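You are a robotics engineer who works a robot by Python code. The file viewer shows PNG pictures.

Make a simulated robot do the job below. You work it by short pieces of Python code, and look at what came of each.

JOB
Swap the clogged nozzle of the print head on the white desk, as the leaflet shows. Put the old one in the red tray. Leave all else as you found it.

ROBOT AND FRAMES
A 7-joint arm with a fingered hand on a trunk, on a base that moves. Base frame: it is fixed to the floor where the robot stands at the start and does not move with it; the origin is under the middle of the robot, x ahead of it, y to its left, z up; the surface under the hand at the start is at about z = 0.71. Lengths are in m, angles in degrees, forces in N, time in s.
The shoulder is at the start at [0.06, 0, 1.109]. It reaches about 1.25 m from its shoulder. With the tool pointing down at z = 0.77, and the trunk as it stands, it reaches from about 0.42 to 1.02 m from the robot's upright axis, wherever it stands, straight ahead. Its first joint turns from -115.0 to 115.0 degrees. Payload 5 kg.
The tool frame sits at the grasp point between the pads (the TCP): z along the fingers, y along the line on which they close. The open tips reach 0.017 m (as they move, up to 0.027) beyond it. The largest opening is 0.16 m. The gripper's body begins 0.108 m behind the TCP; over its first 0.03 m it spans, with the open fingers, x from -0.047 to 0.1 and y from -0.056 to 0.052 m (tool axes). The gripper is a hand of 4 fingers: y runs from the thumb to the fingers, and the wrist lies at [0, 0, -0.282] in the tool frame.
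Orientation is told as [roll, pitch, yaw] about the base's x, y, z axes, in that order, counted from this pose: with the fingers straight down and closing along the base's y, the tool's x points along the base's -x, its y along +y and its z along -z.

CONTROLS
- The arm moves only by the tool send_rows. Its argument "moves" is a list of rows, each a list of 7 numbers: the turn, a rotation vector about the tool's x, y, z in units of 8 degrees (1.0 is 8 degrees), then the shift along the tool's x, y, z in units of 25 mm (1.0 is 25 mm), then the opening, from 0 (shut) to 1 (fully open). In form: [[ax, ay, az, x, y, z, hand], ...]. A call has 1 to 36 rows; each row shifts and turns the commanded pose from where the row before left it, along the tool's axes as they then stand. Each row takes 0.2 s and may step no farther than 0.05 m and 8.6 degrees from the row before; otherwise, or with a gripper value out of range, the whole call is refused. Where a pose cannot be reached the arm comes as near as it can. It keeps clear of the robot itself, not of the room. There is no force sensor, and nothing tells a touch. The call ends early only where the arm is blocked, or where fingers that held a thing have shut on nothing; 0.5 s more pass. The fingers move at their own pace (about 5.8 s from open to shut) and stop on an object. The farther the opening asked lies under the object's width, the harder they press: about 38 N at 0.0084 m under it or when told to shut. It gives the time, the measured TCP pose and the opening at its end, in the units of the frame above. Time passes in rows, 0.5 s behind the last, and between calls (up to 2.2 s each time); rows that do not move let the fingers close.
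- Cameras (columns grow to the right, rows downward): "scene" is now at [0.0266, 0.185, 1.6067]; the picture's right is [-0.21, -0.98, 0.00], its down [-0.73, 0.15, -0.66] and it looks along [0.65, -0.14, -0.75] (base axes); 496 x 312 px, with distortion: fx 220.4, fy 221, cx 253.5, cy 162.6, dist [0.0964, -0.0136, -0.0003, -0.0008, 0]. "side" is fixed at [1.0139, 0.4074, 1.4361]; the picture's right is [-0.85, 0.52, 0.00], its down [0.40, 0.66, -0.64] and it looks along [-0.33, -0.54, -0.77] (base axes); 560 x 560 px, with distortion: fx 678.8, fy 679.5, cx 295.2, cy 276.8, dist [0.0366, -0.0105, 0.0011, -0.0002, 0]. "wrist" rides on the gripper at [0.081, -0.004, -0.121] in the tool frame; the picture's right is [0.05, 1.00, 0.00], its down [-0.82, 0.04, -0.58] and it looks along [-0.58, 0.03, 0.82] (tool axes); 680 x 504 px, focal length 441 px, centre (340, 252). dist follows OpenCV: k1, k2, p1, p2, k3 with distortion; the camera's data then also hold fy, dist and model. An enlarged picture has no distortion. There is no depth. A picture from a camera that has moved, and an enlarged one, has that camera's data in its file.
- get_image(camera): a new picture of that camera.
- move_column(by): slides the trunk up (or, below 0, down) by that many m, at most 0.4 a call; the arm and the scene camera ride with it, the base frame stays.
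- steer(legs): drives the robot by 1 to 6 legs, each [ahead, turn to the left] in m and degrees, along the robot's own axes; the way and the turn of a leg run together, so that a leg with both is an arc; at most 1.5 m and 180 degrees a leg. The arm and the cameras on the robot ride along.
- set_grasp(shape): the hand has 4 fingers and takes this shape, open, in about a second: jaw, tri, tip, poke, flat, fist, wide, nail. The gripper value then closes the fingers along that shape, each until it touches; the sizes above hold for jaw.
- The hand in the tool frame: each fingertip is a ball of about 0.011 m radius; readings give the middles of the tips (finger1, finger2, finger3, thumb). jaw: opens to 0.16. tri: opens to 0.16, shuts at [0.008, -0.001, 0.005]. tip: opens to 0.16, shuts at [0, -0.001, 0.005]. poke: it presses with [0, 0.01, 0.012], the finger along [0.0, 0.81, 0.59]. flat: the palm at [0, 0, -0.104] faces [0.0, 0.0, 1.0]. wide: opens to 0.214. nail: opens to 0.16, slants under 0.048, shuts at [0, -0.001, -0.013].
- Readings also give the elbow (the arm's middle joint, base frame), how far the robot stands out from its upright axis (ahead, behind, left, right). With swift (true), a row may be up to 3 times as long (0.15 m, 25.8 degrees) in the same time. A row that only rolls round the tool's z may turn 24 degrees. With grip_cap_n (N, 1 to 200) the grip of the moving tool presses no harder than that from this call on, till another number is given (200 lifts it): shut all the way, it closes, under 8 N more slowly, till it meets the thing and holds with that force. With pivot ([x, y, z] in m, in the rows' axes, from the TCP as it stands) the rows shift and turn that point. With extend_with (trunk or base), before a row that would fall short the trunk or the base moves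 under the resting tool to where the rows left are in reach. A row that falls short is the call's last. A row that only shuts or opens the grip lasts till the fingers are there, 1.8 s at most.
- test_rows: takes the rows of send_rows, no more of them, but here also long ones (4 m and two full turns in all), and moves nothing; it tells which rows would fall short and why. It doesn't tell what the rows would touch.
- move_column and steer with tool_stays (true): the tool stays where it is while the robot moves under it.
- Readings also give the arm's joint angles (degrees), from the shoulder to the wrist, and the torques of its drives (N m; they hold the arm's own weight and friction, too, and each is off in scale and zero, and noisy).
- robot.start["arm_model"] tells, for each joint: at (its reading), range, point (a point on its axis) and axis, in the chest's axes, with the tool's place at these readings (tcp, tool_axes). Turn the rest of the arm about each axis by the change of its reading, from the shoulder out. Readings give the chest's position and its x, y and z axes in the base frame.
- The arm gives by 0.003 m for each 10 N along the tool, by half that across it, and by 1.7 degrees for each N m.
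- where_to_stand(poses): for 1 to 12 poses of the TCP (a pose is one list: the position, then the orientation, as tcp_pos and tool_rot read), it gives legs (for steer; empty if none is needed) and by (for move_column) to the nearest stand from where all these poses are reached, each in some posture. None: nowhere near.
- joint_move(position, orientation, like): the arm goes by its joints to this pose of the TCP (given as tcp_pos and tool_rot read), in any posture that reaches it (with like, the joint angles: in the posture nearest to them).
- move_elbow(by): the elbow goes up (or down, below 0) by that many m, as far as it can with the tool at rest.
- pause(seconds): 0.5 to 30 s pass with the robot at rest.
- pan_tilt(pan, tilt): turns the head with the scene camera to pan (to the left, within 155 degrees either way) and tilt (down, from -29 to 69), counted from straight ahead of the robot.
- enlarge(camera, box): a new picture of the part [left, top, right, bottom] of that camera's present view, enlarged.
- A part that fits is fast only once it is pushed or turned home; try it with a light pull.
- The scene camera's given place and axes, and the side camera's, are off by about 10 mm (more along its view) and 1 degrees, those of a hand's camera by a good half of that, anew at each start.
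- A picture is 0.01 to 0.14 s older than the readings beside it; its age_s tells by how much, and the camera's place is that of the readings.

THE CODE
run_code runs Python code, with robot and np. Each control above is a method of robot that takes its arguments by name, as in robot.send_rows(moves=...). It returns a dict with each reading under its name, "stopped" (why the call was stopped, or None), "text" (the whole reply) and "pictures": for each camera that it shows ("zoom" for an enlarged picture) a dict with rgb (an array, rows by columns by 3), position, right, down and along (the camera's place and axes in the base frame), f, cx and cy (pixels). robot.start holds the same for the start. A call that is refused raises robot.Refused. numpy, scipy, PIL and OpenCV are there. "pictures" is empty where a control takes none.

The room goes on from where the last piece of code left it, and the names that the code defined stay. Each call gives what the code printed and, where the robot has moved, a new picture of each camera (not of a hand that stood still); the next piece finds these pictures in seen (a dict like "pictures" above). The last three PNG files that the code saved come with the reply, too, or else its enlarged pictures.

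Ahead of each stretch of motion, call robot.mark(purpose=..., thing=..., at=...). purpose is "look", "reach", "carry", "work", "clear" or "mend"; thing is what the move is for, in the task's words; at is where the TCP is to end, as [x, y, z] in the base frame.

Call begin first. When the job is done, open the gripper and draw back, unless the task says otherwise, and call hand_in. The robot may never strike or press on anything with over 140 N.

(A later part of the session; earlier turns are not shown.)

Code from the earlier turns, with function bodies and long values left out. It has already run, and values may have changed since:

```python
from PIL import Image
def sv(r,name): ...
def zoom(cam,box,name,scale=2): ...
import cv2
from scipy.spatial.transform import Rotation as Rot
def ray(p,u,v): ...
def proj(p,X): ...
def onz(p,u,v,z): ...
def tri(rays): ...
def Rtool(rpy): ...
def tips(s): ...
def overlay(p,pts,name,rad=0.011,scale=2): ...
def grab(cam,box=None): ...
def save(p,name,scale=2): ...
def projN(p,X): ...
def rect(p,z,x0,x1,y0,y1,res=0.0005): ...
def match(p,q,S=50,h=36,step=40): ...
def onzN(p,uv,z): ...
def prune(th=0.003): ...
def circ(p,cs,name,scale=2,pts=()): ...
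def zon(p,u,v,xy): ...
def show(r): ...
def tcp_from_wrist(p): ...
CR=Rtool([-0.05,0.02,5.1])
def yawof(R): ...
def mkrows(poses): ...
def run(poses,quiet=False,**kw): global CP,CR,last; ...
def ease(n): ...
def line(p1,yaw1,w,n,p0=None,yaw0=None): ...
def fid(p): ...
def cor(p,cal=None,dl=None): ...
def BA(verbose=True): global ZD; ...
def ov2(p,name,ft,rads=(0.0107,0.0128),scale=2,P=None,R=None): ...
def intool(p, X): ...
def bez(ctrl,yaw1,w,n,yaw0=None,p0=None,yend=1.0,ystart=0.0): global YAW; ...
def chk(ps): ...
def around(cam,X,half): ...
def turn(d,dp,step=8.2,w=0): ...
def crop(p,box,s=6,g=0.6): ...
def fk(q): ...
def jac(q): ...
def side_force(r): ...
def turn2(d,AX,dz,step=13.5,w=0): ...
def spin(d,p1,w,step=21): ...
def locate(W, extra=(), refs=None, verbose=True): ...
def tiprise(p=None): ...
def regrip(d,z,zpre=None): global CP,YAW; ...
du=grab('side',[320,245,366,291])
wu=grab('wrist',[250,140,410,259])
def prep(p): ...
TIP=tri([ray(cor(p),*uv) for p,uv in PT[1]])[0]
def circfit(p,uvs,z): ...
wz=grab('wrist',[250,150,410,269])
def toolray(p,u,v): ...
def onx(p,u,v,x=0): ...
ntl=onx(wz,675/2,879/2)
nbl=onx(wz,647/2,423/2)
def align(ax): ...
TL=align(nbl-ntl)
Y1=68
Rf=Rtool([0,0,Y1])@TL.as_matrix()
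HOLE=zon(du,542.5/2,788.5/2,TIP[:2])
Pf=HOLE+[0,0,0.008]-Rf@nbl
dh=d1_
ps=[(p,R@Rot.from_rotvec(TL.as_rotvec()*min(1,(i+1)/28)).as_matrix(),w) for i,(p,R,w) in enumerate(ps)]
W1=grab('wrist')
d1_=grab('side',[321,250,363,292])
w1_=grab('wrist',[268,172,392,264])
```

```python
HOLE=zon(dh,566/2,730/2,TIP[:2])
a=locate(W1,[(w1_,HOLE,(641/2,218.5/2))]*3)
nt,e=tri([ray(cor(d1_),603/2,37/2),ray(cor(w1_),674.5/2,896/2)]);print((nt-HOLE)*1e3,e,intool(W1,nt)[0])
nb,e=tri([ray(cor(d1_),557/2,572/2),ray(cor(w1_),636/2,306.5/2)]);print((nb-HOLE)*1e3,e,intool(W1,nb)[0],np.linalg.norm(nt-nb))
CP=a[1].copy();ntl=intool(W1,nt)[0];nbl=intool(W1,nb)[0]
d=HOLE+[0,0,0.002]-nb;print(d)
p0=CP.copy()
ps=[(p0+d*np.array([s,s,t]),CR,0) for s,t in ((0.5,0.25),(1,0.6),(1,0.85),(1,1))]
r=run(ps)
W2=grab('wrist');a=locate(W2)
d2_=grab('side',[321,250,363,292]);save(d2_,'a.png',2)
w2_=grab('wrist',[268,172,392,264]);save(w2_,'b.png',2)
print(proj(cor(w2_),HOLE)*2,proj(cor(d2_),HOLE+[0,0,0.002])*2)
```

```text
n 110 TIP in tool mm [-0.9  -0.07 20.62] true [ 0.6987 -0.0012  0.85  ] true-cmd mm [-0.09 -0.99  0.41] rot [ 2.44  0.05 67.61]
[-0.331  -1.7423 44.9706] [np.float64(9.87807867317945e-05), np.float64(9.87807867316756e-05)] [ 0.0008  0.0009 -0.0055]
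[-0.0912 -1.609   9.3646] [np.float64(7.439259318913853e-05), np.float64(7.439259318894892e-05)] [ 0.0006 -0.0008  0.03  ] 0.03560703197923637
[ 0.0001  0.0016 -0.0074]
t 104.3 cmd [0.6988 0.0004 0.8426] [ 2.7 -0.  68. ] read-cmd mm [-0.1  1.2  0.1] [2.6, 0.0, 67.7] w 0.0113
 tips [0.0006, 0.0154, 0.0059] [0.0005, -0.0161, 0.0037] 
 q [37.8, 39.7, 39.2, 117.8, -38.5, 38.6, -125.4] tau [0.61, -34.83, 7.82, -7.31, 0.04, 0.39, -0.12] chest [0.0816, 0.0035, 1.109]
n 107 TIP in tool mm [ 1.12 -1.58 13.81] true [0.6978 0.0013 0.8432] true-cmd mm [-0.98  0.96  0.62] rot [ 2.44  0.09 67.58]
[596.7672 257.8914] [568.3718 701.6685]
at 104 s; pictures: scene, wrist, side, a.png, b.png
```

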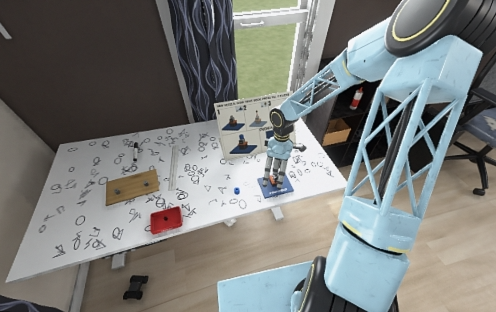

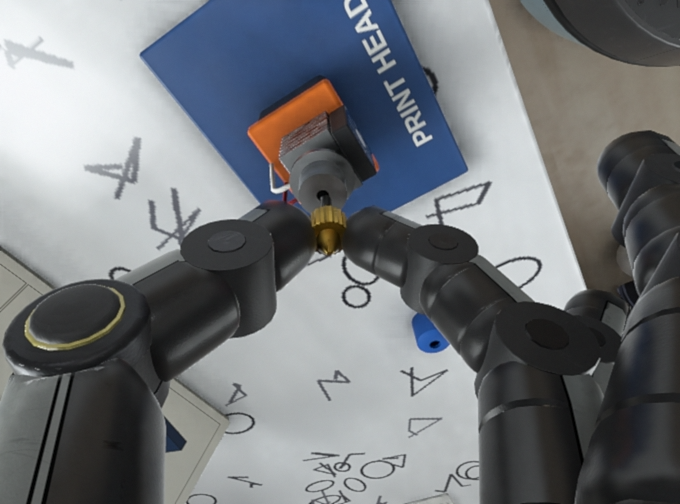

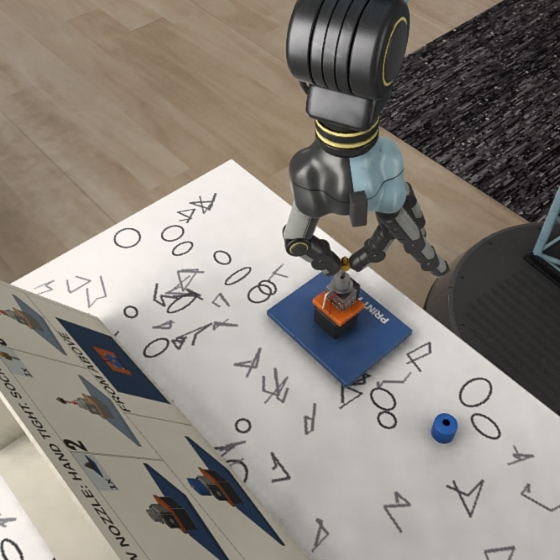

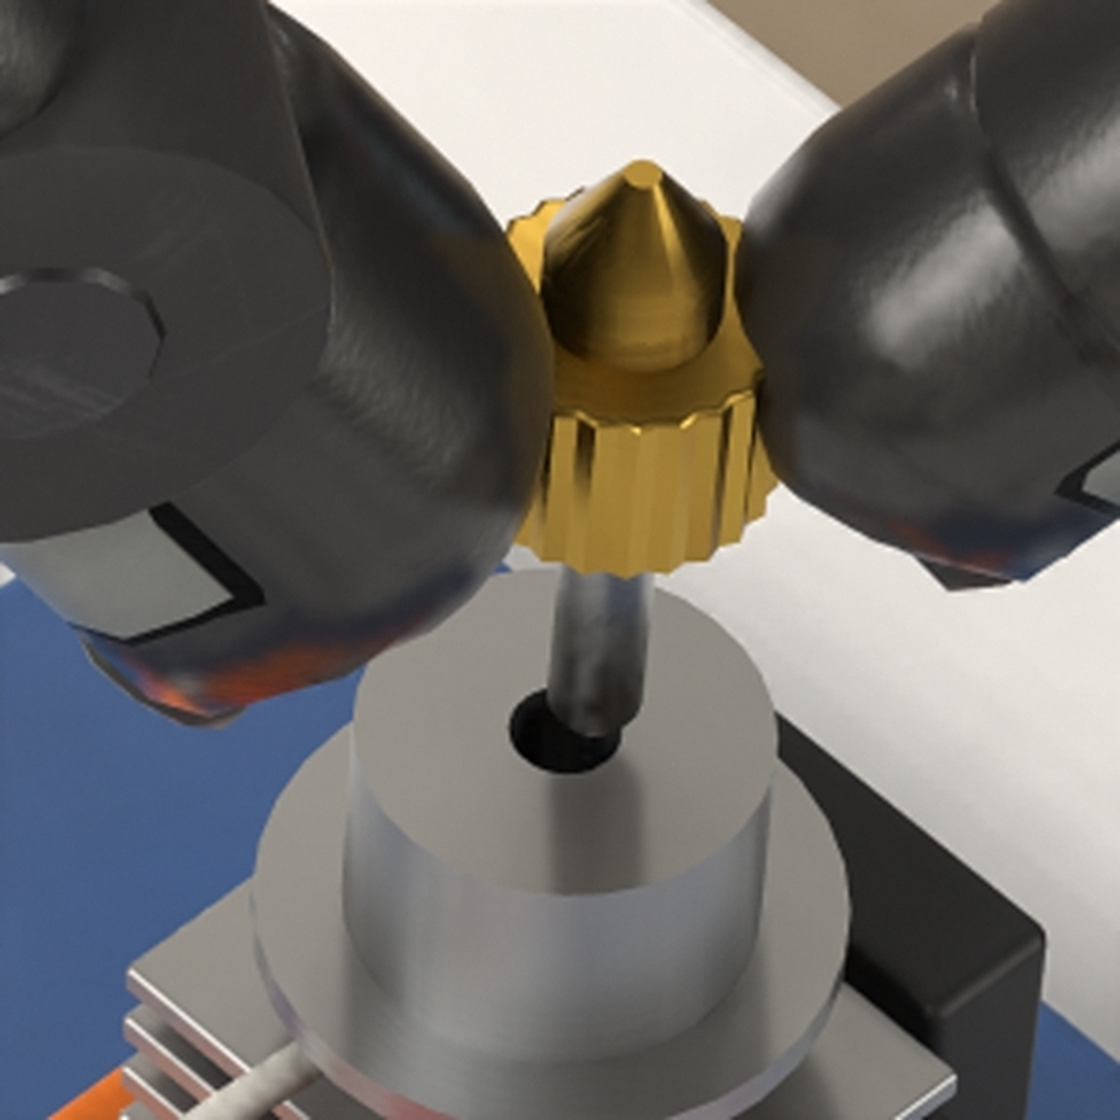

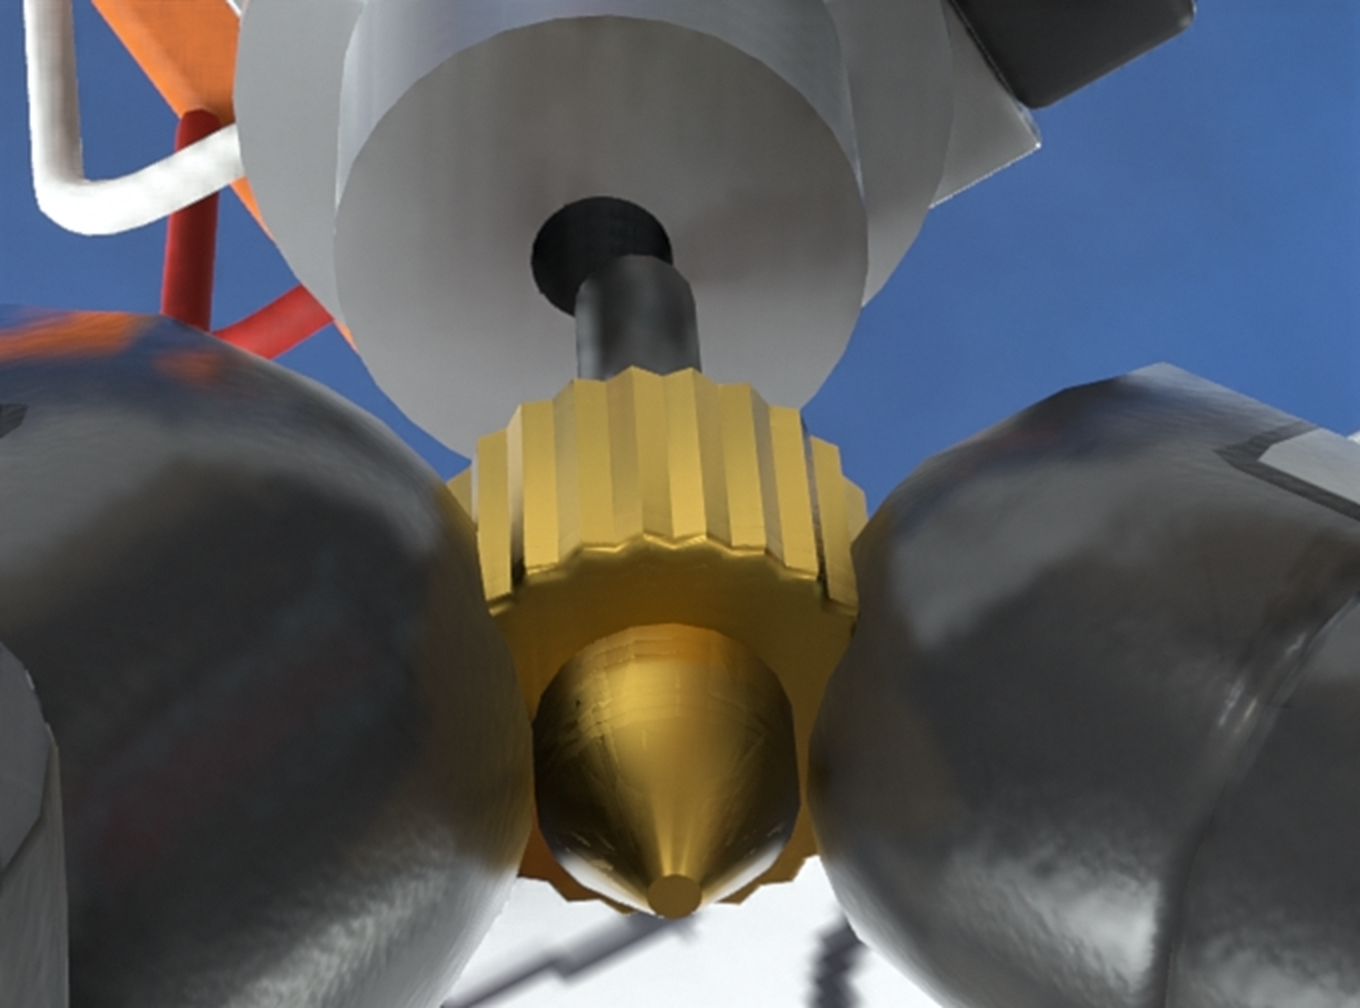

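```python
def tipfind(p,ref,uv,h=22):
    u,v=int(round(uv[0])),int(round(uv[1]))
    t=ref['rgb'][max(0,v-6):v+2*h,u-h:u+h];r=cv2.matchTemplate(p['rgb'],t,cv2.TM_CCOEFF_NORMED)
    a,b=np.unravel_index(r.argmax(),r.shape)
    da=0.5*(r[a-1,b]-r[a+1,b])/(r[a-1,b]-2*r[a,b]+r[a+1,b]);db=0.5*(r[a,b-1]-r[a,b+1])/(r[a,b-1]-2*r[a,b]+r[a,b+1])
    return np.array([b+db+h+uv[0]-u,a+da+6+uv[1]-v]),r.max()
def holefind(w):
    # fit the far rim of the dark hole in the wrist picture
    q=cor(w);g=cv2.GaussianBlur(w['rgb'].astype(np.float32).mean(-1),(0,0),0.8)
    t=np.linspace(0,2*np.pi,90);c=proj(q,HOLE)
    E=projN(q,HOLE+0.0025*np.stack([np.cos(t),np.sin(t),0*t],-1))-c;E=E[E[:,1]<-3]
    from scipy.ndimage import map_coordinates as mc
    best=None
    for du in np.arange(-10,10.1,0.5):
        for dv in np.arange(-10,10.1,0.5):
            o=c+[du,dv];s=(mc(g,(o+E*1.05)[:,::-1].T,order=1)-mc(g,(o+E*0.95)[:,::-1].T,order=1)).mean()
            if best is None or s>best[0]: best=(s,o)
    return best[1]
def measure(sv=True):
    global W2,d2_,w2_
    W2=grab('wrist');locate(W2,verbose=False)
    d2_=grab('side',[321,250,363,292]);w2_=grab('wrist',[268,172,392,264])
    hu=holefind(w2_);a=locate(W2,[(w2_,HOLE,hu)]*8)
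    us,c1=tipfind(d2_,d1_,(603/2,37/2));uw,c2=tipfind(w2_,w1_,(674.5/2,896/2-30));uw[1]+=30
    nt2,e=tri([ray(cor(d2_),*us),ray(cor(w2_),*uw)]);nb2=nt2+(nb-nt)
    print('hole px',hu*2,'tip px',us*2,uw*2,round(c1,2),round(c2,2),'stem-hole mm',((nb2-HOLE)*1e3).round(2),'e',round(e[0]*1e3,2))
    if sv: Image.fromarray(np.hstack([crop(d2_,(150,60,440,480),2,1),crop(w2_,(170,60,480,480),2,1)])).save('a.png')
    return a,nb2
a,nb2=measure(False)
d=HOLE+[0,0,0.0015]-nb2;print(d)
CP=a[1].copy();p0=CP.copy()
r=run([(p0+d*0.5,CR,0),(p0+d,CR,0)])
a,nb2=measure()
```

```text
n 108 TIP in tool mm [ 1.19 -1.43 13.67] true [0.6979 0.0013 0.8431] true-cmd mm [-0.82  0.96  0.47] rot [ 2.45  0.08 67.6 ]
hole px [601.1453 258.246 ] tip px [642.3655 174.7065] [674.993  896.2015] 0.99 0.89 stem-hole mm [-0.83  0.98  2.45] e 0.08
[ 0.0008 -0.001  -0.001 ]
t 105.2 cmd [0.6988 0.0003 0.8421] [ 2.7 -0.  68. ] read-cmd mm [ 0.4  0.1 -1.1] [2.5, 0.0, 67.7] w 0.0113
 tips [0.0006, 0.0154, 0.0059] [0.0005, -0.0161, 0.0037] 
 q [38.3, 40.2, 39.8, 117.7, -39.5, 38.8, -124.7] tau [0.54, -34.69, 8.09, -7.66, 0.14, 0.26, -0.25] chest [0.0811, 0.0039, 1.1096]
n 109 TIP in tool mm [ 0.28  0.6  12.37] true [ 0.6994 -0.0003  0.8417] true-cmd mm [ 0.63 -0.61 -0.43] rot [ 2.38  0.07 67.63]
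hole px [657.5882 300.3396] tip px [591.2836 183.7903] [674.811 895.192] 0.99 0.86 stem-hole mm [ 0.62 -0.67  1.11] e 0.09
at 105 s; pictures: scene, wrist, side, a.png
```

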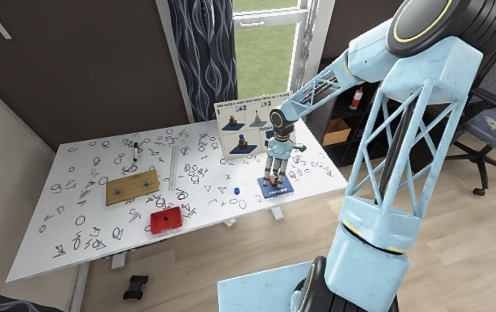

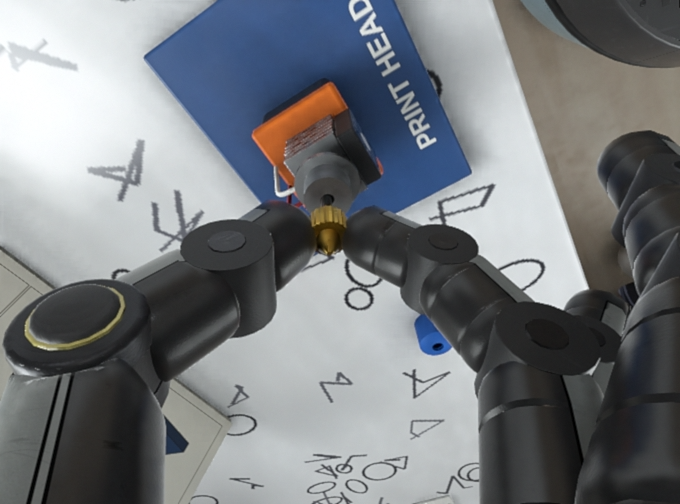

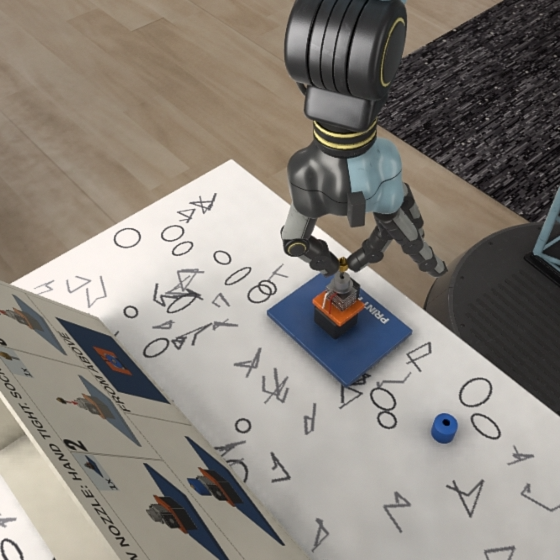

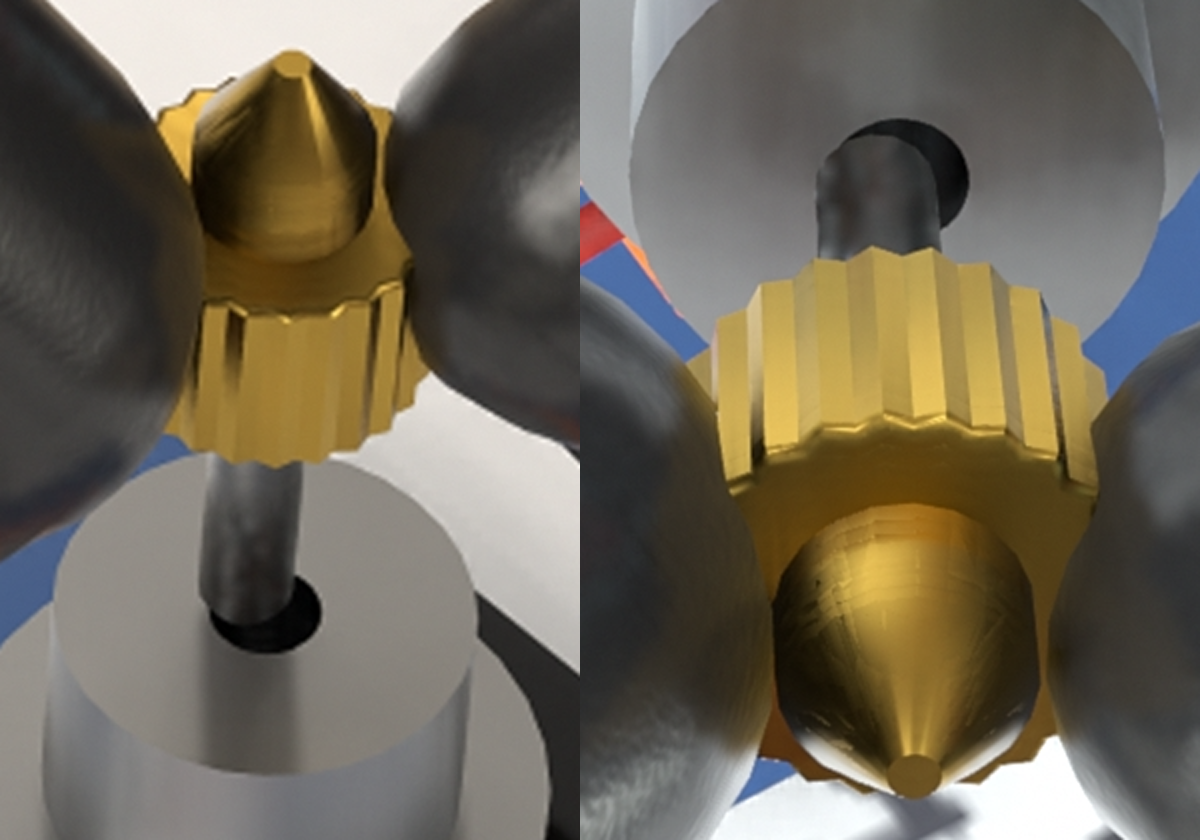

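```python
d=(HOLE-nb2)*np.array([0.45,0.45,0])+[0,0,-0.0002]
CP=a[1].copy();p0=CP.copy()
r=run([(p0+d*0.5,CR,0),(p0+d,CR,0)])
a,nb2=measure()
```

```text
t 105.6 cmd [0.6991 0.     0.8415] [ 2.7 -0.  68. ] read-cmd mm [ 1.7  1.7 -0.3] [2.5, 0.0, 67.7] w 0.0113
 tips [0.0006, 0.0154, 0.0059] [0.0005, -0.0161, 0.0037] 
 q [38.3, 40.2, 39.8, 117.7, -39.5, 38.8, -124.7] tau [1.47, -34.71, 8.33, -7.76, 0.11, 0.52, -0.3] chest [0.0811, 0.0043, 1.1096]
n 108 TIP in tool mm [ 0.75  0.23 12.36] true [0.6992 0.0003 0.8417] true-cmd mm [0.12 0.27 0.21] rot [ 2.4   0.07 67.61]
hole px [647.2357 288.4195] tip px [603.0909 193.1046] [1081.2143  112.0593] 1.0 0.83 stem-hole mm [-13.77 -12.04 -18.15] e 4.17
at 106 s; pictures: scene, wrist, side, a.png
```

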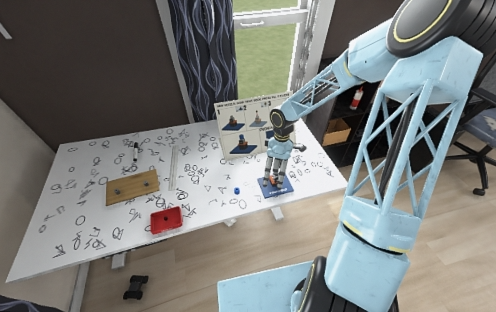

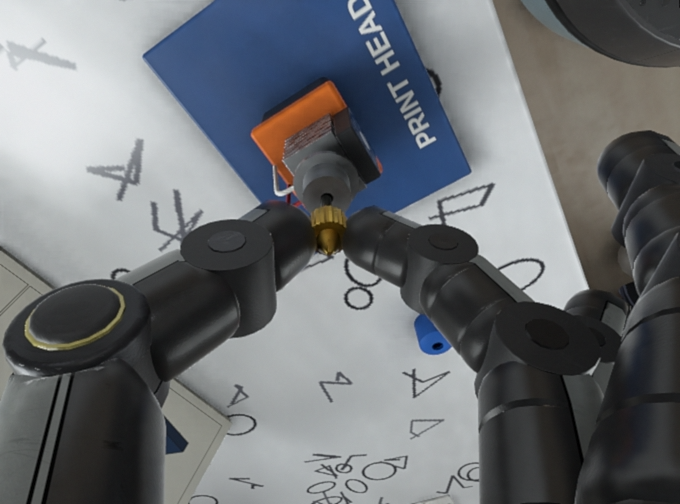

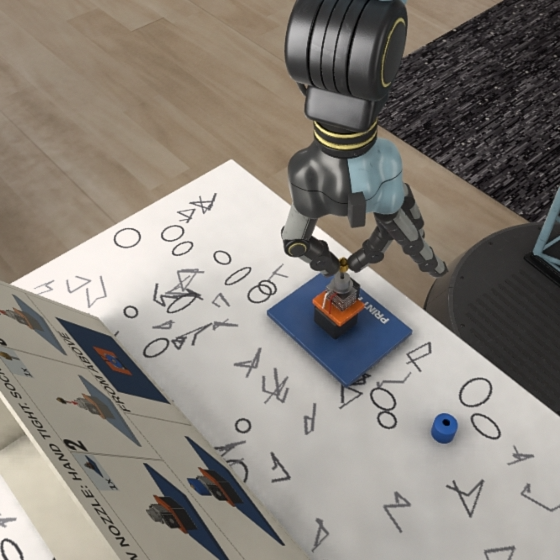

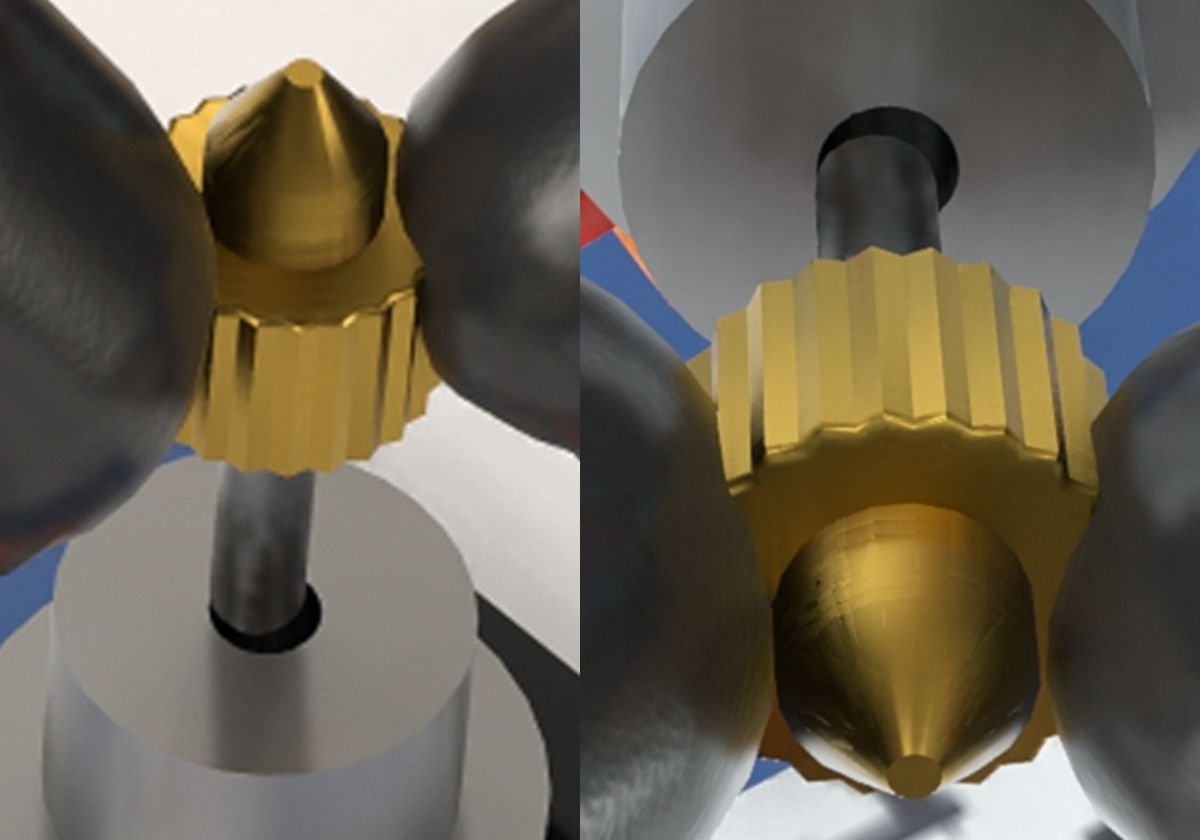

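```python
def tipfind(p,ref,uv,h=22,win=None):
    u,v=int(round(uv[0])),int(round(uv[1]))
    ch=lambda x:(x[...,0].astype(np.float32)-x[...,2])/(x.sum(-1)+30.).astype(np.float32)
    up=14 if win is None else 25
    t=ch(ref['rgb'])[v-up:v+(40 if win is None else 25),u-2*h:u+2*h];r=cv2.matchTemplate(ch(p['rgb']),t,cv2.TM_CCOEFF_NORMED)
    a,b=np.unravel_index(r.argmax(),r.shape)
    da=0.5*(r[a-1,b]-r[a+1,b])/(r[a-1,b]-2*r[a,b]+r[a+1,b]);db=0.5*(r[a,b-1]-r[a,b+1])/(r[a,b-1]-2*r[a,b]+r[a,b+1])
    return np.array([b+db+2*h+uv[0]-u,a+da+up+uv[1]-v]),r.max()
def measure(sv=True):
    global W2,d2_,w2_
    W2=grab('wrist');a=locate(W2)
    d2_=grab('side',[321,250,363,292]);w2_=grab('wrist',[268,172,392,264])
    us,c1=tipfind(d2_,d1_,(603/2,37/2));uw,c2=tipfind(w2_,w1_,(674.5/2,896/2),win=1)
    nt2,e=tri([ray(cor(d2_),*us),ray(cor(w2_),*uw)]);nb2=nt2+(nb-nt)
    print('tip px',us*2,uw*2,round(c1,2),round(c2,2),'stem-hole mm',((nb2-HOLE)*1e3).round(2),'tip-seated',((nt2-TIP)*1e3).round(2),'e',round(e[0]*1e3,2))
    if sv: Image.fromarray(np.hstack([crop(d2_,(150,60,440,480),2,1),crop(w2_,(170,60,480,480),2,1)])).save('a.png')
    return a,nb2
CP=a[1].copy();p0=CP.copy()
robot.mark(purpose='work',thing='new nozzle: put its stem into the hole',at=[p0[0],p0[1],0.8265])
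r=run([(p0+[-0.00025,0,-z],CR,0) for z in (0.0003,0.0009,0.0016,0.0025,0.0034,0.004)]);print(side_force(r))
a,nb2=measure()
```

```text
t 107.0 cmd [0.699  0.0003 0.8377] [ 2.7 -0.  68. ] read-cmd mm [ 0.5  0.3 -0.6] [2.7, 0.0, 67.7] w 0.0113
 tips [0.0006, 0.0154, 0.0059] [0.0005, -0.0161, 0.0037] 
 q [38.0, 40.6, 39.5, 117.7, -39.8, 38.5, -124.4] tau [1.01, -34.38, 7.23, -8.0, -0.02, 0.53, -0.26] chest [0.0811, 0.0042, 1.1096]
[-0.5486 -0.3953]
n 103 TIP in tool mm [ 0.63 -0.13  8.32] true [0.6987 0.0004 0.8377] true-cmd mm [-0.29  0.08 -0.02] rot [ 2.42  0.08 67.59]
tip px [605.7757 252.1785] [674.6426 896.04  ] 0.99 1.0 stem-hole mm [ 0.02  0.07 -3.03] tip-seated [-0.37  0.05 13.79] e 0.15
at 107 s; pictures: scene, wrist, side, a.png
```

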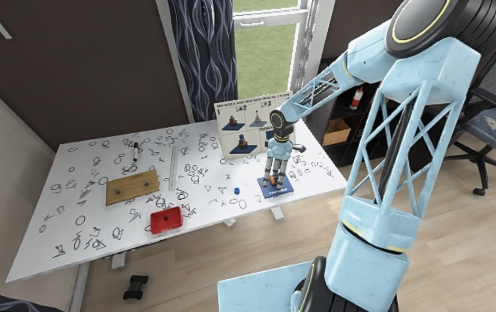

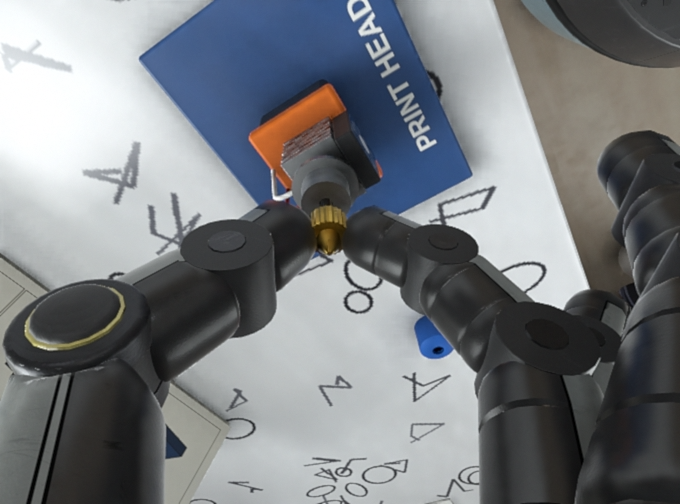

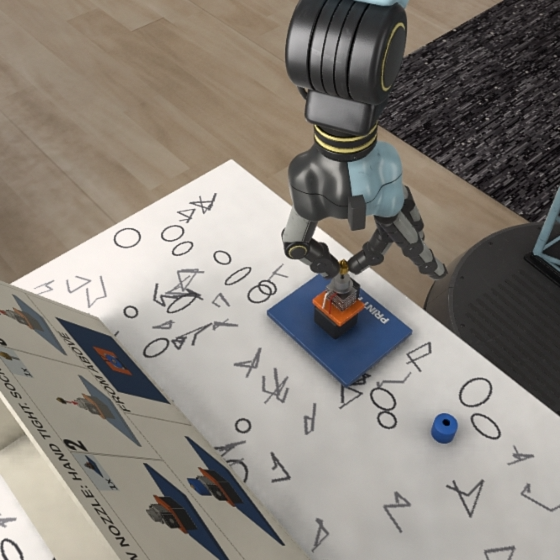

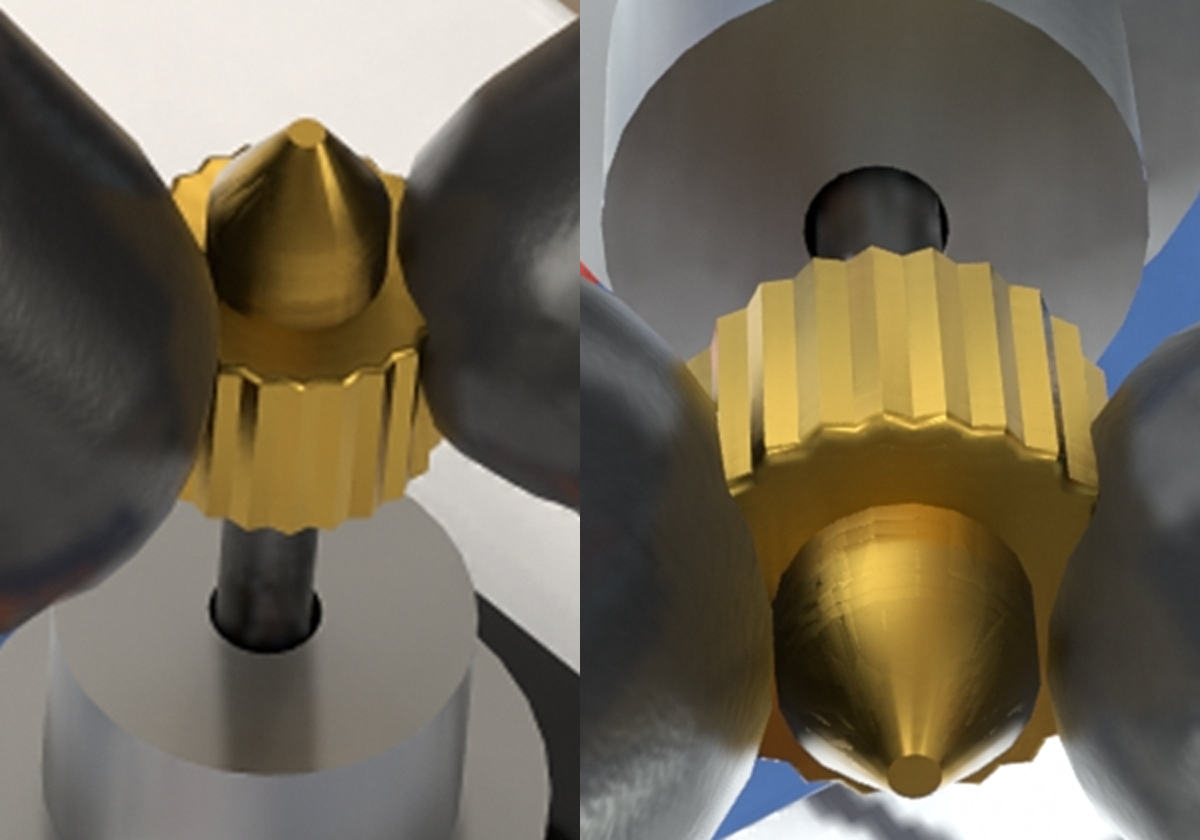

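```python
p0=CP.copy()
r=run([(p0+[0.0001,0,-z],CR,0) for z in (0.001,0.003,0.005,0.007,0.009,0.0105,0.0115,0.0122)]);print(side_force(r))
a,nb2=measure();print('rise',tiprise())
```

```text
t 108.6 cmd [0.6991 0.0003 0.8255] [ 2.7 -0.  68. ] read-cmd mm [ 0.5  0.5 -1. ] [2.5, 0.0, 67.6] w 0.011
 tips [0.0006, 0.0154, 0.0059] [0.0005, -0.0161, 0.0037] 
 q [37.2, 41.5, 38.4, 117.7, -40.8, 37.5, -123.7] tau [1.21, -33.71, 8.12, -7.18, 0.11, 0.18, -0.3] chest [0.081, 0.0042, 1.1097]
[0.1128 0.6849]
n 86 TIP in tool mm [ 0.74  0.55 -3.04] true [0.6989 0.0004 0.8263] true-cmd mm [-0.16  0.09  0.8 ] rot [ 2.39  0.08 67.58]
tip px [590.1172 419.9433] [677.1979 901.7344] 0.97 0.95 stem-hole mm [  0.17   0.13 -14.15] tip-seated [-0.22  0.11  2.67] e 0.14
rise 2.5045289855072466
at 109 s; pictures: scene, wrist, side, a.png
```

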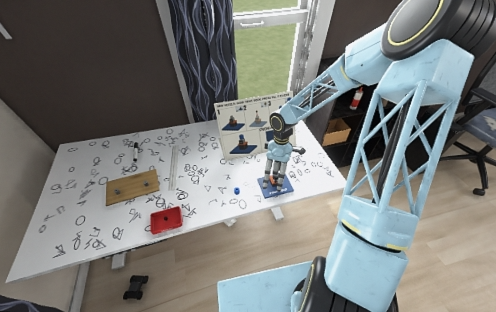

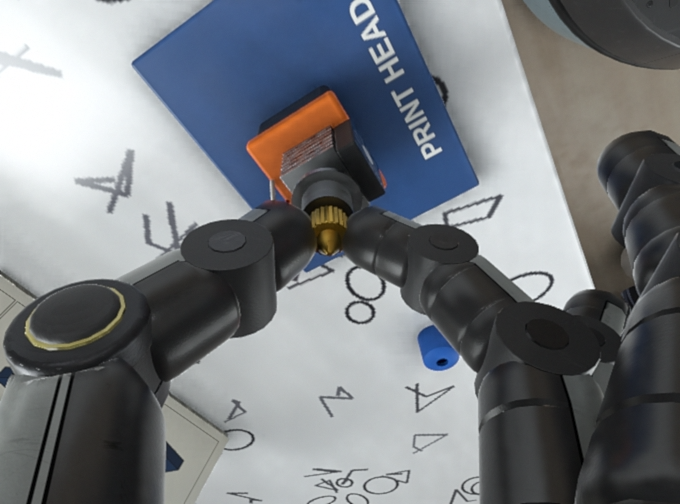

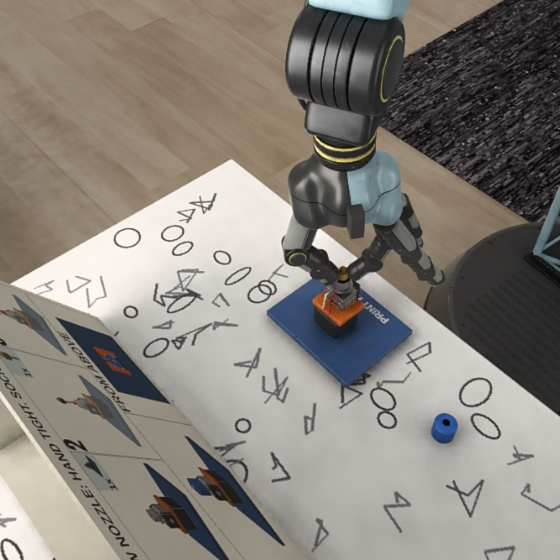

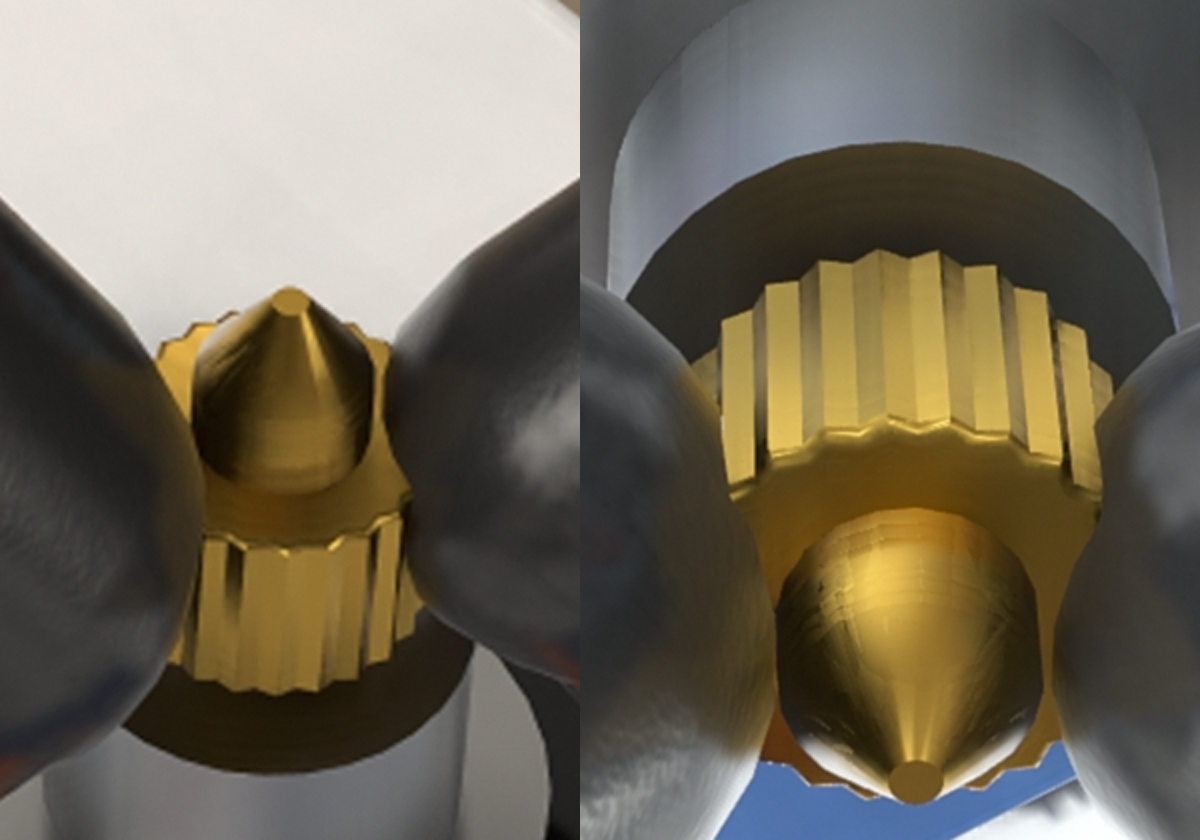

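```python
robot.mark(purpose='work',thing='new nozzle: screw it in',at=[0.6984,0,0.824])
PV=np.array([0.0007,0.0005,0.005]);A0=CP+CR@PV;print(A0,TIP)
AX=TIP[:2].copy()
n=24;ps=[]
for i in range(n):
    t=(i+1)/n;k=np.clip((t-0.3)/0.7,0,1)
    R=Rtool([0,0,68-196*t])@Rot.from_rotvec(TL.as_rotvec()*(1-k)).as_matrix()
    ps.append((np.r_[A0[:2]+(AX-A0[:2])*t,A0[2]-0.0004*min(1,i+1)-0.0005*t]-R@PV,R,0))
chk(ps);r=run(ps);YAW=-128;print(side_force(r))
e1=grab('side',[326,260,360,294]);print('rise',tiprise(e1))
w3_=grab('wrist',[268,172,392,264])
Image.fromarray(np.hstack([crop(e1,(120,20,440,440),2,1),crop(w3_,(170,60,480,480),2,1)])).save('a.png')
a=locate(grab('wrist'))
```

```text
[ 0.6982 -0.0001  0.8205] [ 0.6983 -0.0001  0.8294]
rows 24 max turn 8.168196413841448 max step 0.44589883994596735
every row is in reach
fingertips at the last pose, as now bent (base frame): [[0.791, -0.034, 0.82], [0.71, -0.009, 0.818], [0.761, -0.087, 0.822], [0.686, 0.01, 0.821]]
t 113.8 cmd [ 0.6974 -0.0004  0.8246] [   0.    0. -128.] read-cmd mm [ 0.6 -0.1 -0.2] [0.0, 0.0, -128.0] w 0.0109
 tips [0.0006, 0.0152, 0.0046] [0.0005, -0.0161, 0.0037] 
 q [-3.9, 34.4, -12.0, 119.7, 15.1, 27.2, 23.6] tau [-0.65, -33.38, 1.08, -6.69, 0.23, 0.24, -0.37] chest [0.081, 0.0042, 1.1096]
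[0.8174 2.0094]
rise 2.180044593088072
n 30 TIP in tool mm [ 1.2  -0.05 -3.71] true [ 0.6976 -0.0011  0.8256] true-cmd mm [ 0.12 -0.72  1.02] rot [  -0.18    0.19 -127.97]
at 114 s; pictures: scene, wrist, side, a.png
```

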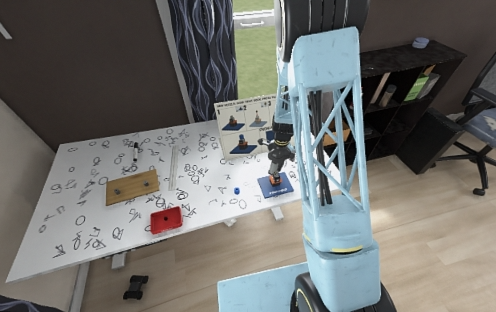

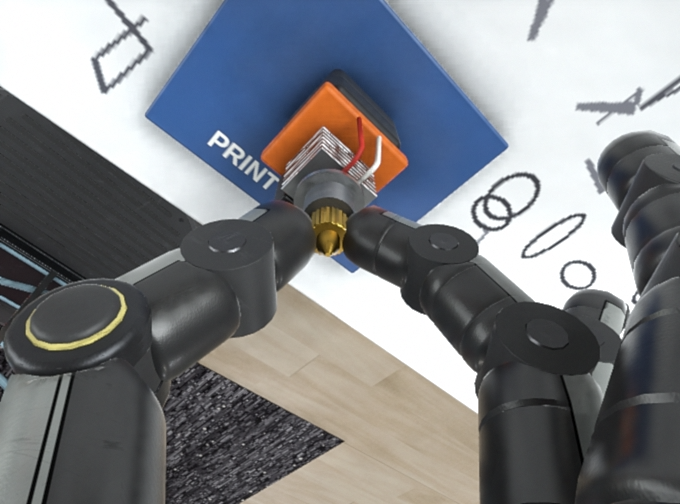

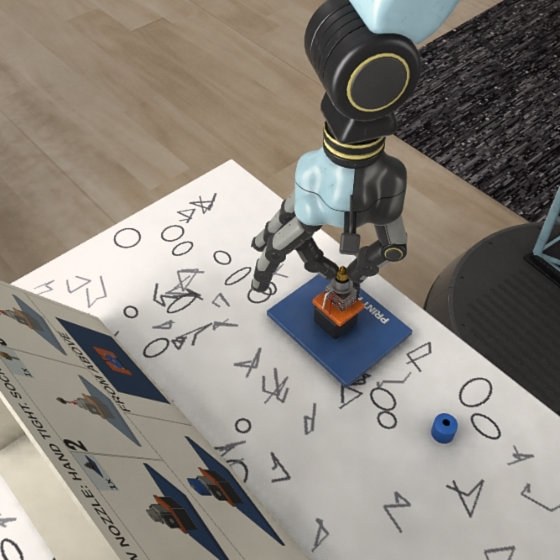

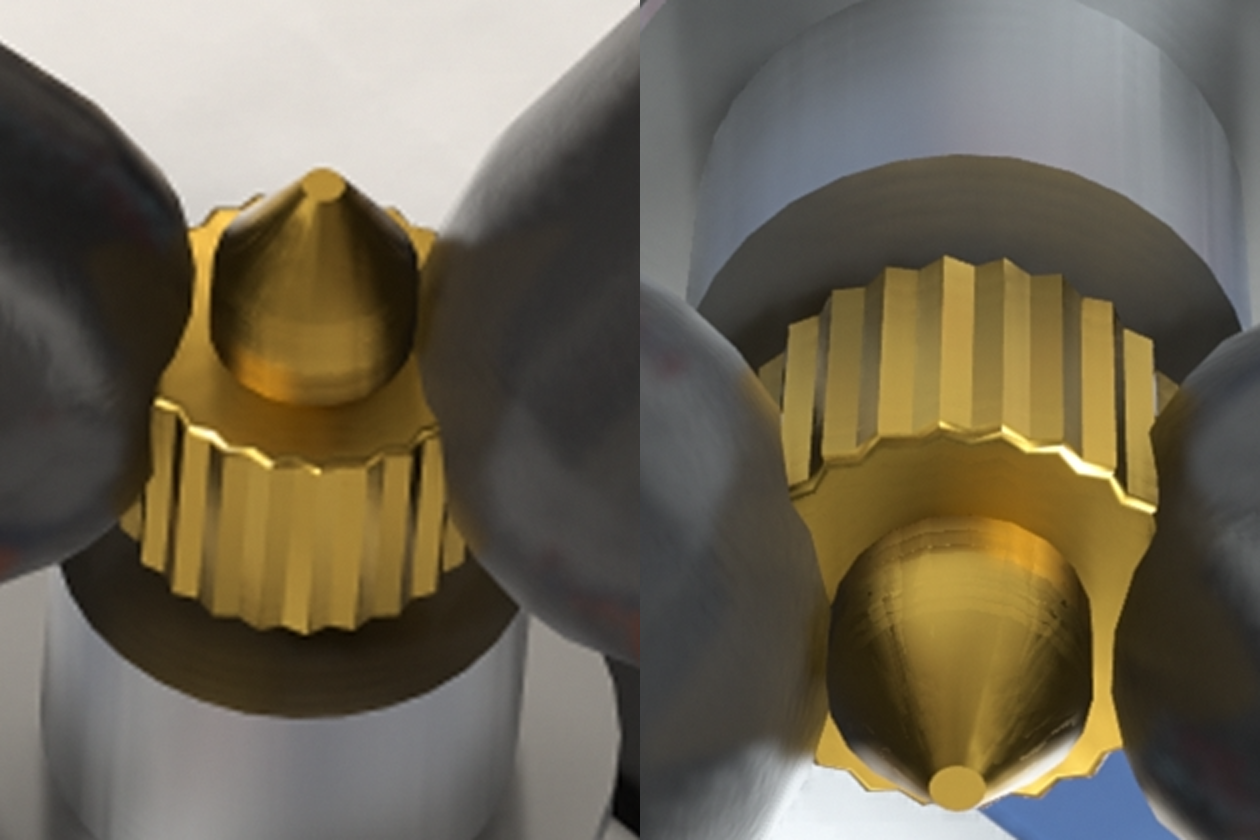

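```python
OFF=np.array([0.0007,0.0004,0])
r=run(turn2(-155,AX,-0.0001,step=16),True);YAW-=155;print(side_force(r),r['joint torques'][6],'rise',tiprise())
OFF=np.array([0,0.0004,0])
def stroke_in(z,back=403,fwd=403,cap=20):
    global YAW
    robot.mark(purpose='reach',thing='new nozzle: wind the wrist back for a new grip',at=[AX[0],AX[1],z])
    G=regrip(back,z)
    robot.mark(purpose='work',thing='new nozzle: screw it in',at=[AX[0],AX[1],z-0.0007])
    r=run([(G,CR,0.022),(G,CR,0)],True,grip_cap_n=cap);print(side_force(r))
    assert 0.008<r['width']<0.015
    wa=grab('wrist',[268,172,392,264])
    r=run(turn2(-fwd,AX,-0.00066*fwd/360,step=16.2));YAW-=fwd;print(side_force(r))
    e=grab('side',[326,260,360,294]);print('rise',tiprise(e));wb=grab('wrist',[268,172,392,264])
    Image.fromarray(np.hstack([crop(e,(140,40,420,460),2,1),crop(wa,(200,60,460,480),2,1),crop(wb,(200,60,460,480),2,1)])).save('a.png')
    return e,wb
e2,w4_=stroke_in(0.8260)
```

```text
t 116.2 cmd [0.6988 0.0005 0.8245] [ 0.  0. 77.] read-cmd mm [ 0.6  1.1 -0.6] [-0.1, -0.2, 76.6] w 0.011
[-0.2856  0.324 ] -0.18 rise 1.9101867335562992
t 122.1 cmd [0.6986 0.0001 0.826 ] [  0.   0. 120.] read-cmd mm [ 0.7 -0.1 -0.2] [-0.1, -0.1, 120.1] w 0.0283
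n 67 TIP in tool mm [ 0.12  1.15 -2.76] true [0.6992 0.0006 0.8266] true-cmd mm [0.6  0.48 0.61] rot [ -0.16  -0.01 119.96]
t 124.0 cmd [0.6986 0.0001 0.826 ] [  0.   0. 120.] read-cmd mm [ 0.5  0.6 -1.7] [-0.2, -0.1, 119.7] w 0.009
[-0.2209 -1.3702]
t 129.4 cmd [ 0.6987 -0.0002  0.8253] [ 0.  0. 77.] read-cmd mm [ 1.7  1.1 -1.3] [-0.2, -0.2, 76.5] w 0.0089
 tips [0.0003, 0.0134, 0.006] [-0.0002, -0.0157, 0.0041] 
 q [-32.0, 44.9, -47.7, 119.7, 54.3, 40.2, 146.0] tau [1.83, -34.47, -9.55, -5.75, -0.8, 0.65, -0.22] chest [0.0813, 0.0036, 1.1081]
[-3.9849 -2.0328]
rise 1.2180400972275518
at 129 s; pictures: scene, wrist, side, a.png
```

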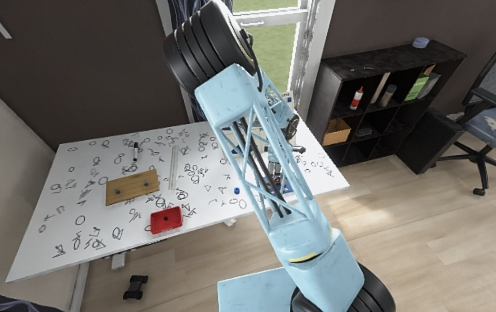

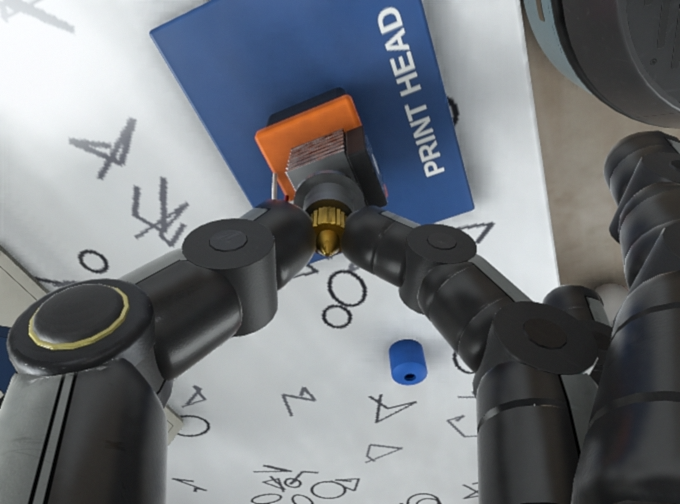

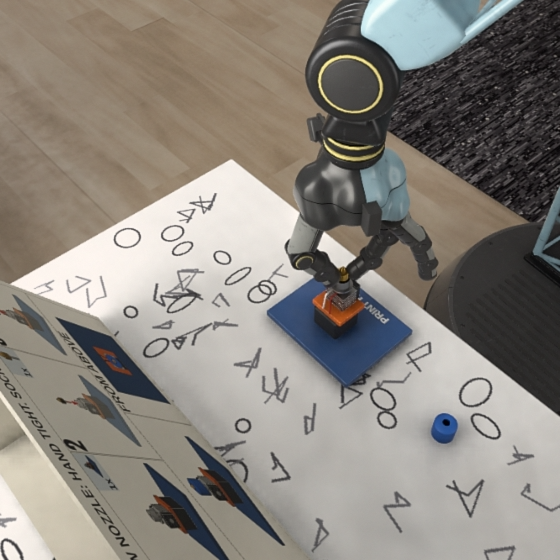

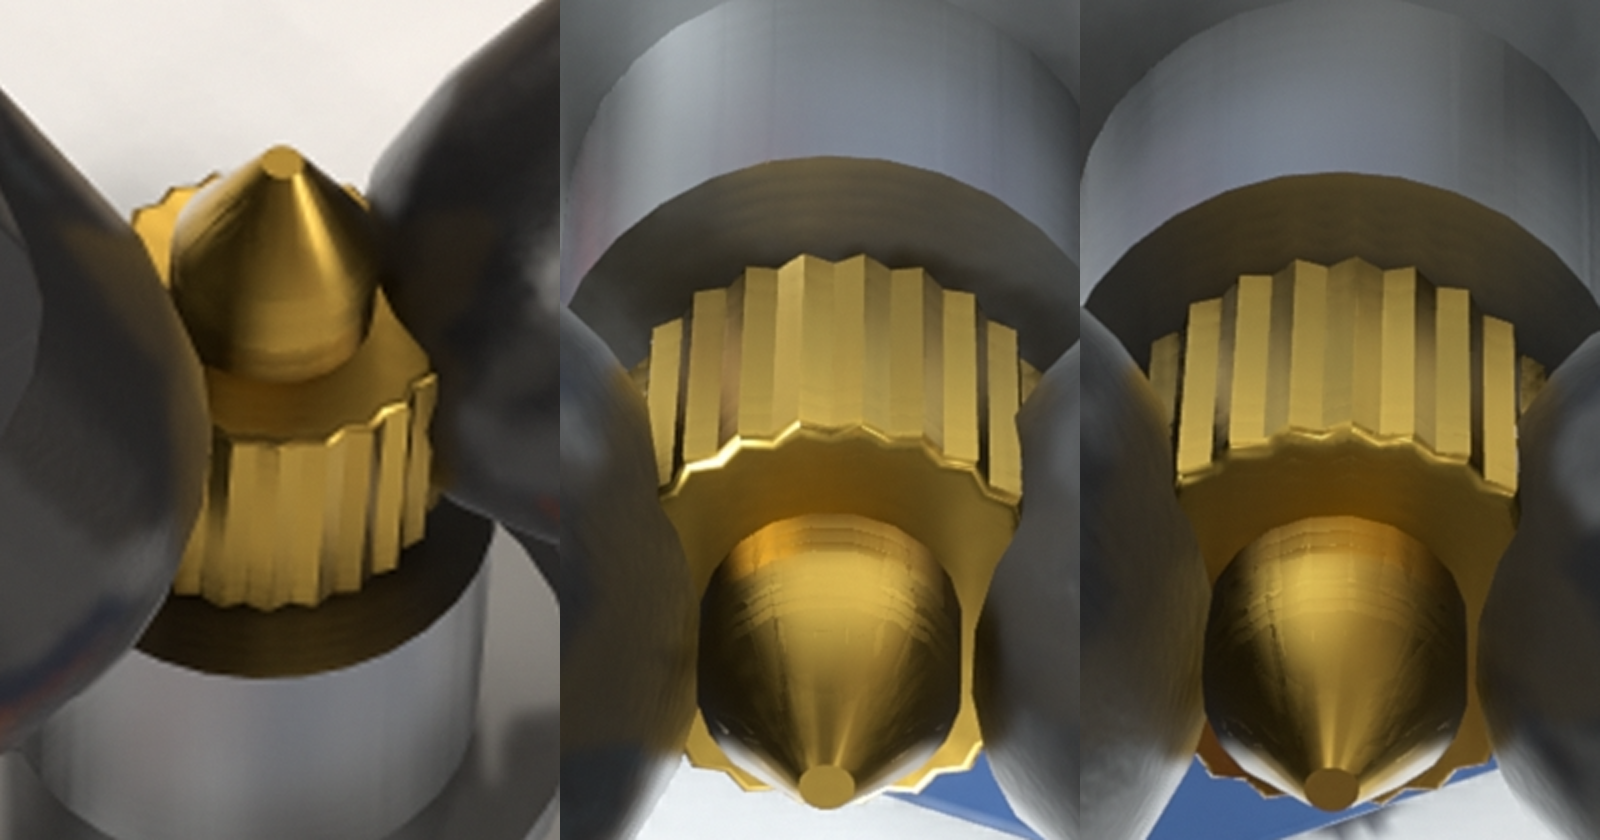

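```python
OFF=np.array([0,0.0002,0])
e3,w5_=stroke_in(0.8257)
```

```text
t 135.3 cmd [ 0.6984 -0.      0.8257] [  0.   0. 120.] read-cmd mm [-0.8 -0.5 -1.7] [-0.1, 0.1, 120.3] w 0.0281
n 62 TIP in tool mm [-0.35 -0.55 -4.01] true [ 0.698  -0.0007  0.8254] true-cmd mm [-0.45 -0.69 -0.34] rot [ -0.1    0.16 120.33]
t 138.0 cmd [ 0.6984 -0.      0.8257] [  0.   0. 120.] read-cmd mm [ 0.2  0.7 -0.9] [0.2, 0.1, 120.1] w 0.013
[ 0.4361 -1.0219]
t 143.5 cmd [ 0.6985 -0.0002  0.825 ] [ 0.  0. 77.] read-cmd mm [1.9 0.5 0.9] [-0.1, -0.1, 76.5] w 0.0113
 tips [0.0004, 0.0146, 0.0048] [0.0002, -0.0166, 0.0041] 
 q [-32.0, 44.9, -47.6, 119.6, 54.1, 40.1, 146.3] tau [-0.31, -37.44, -8.98, -9.03, 0.09, 0.27, -0.14] chest [0.08, 0.004, 1.1093]
[0.5737 0.4629]
rise 0.451474049300137
at 143 s; pictures: scene, wrist, side, a.png
```

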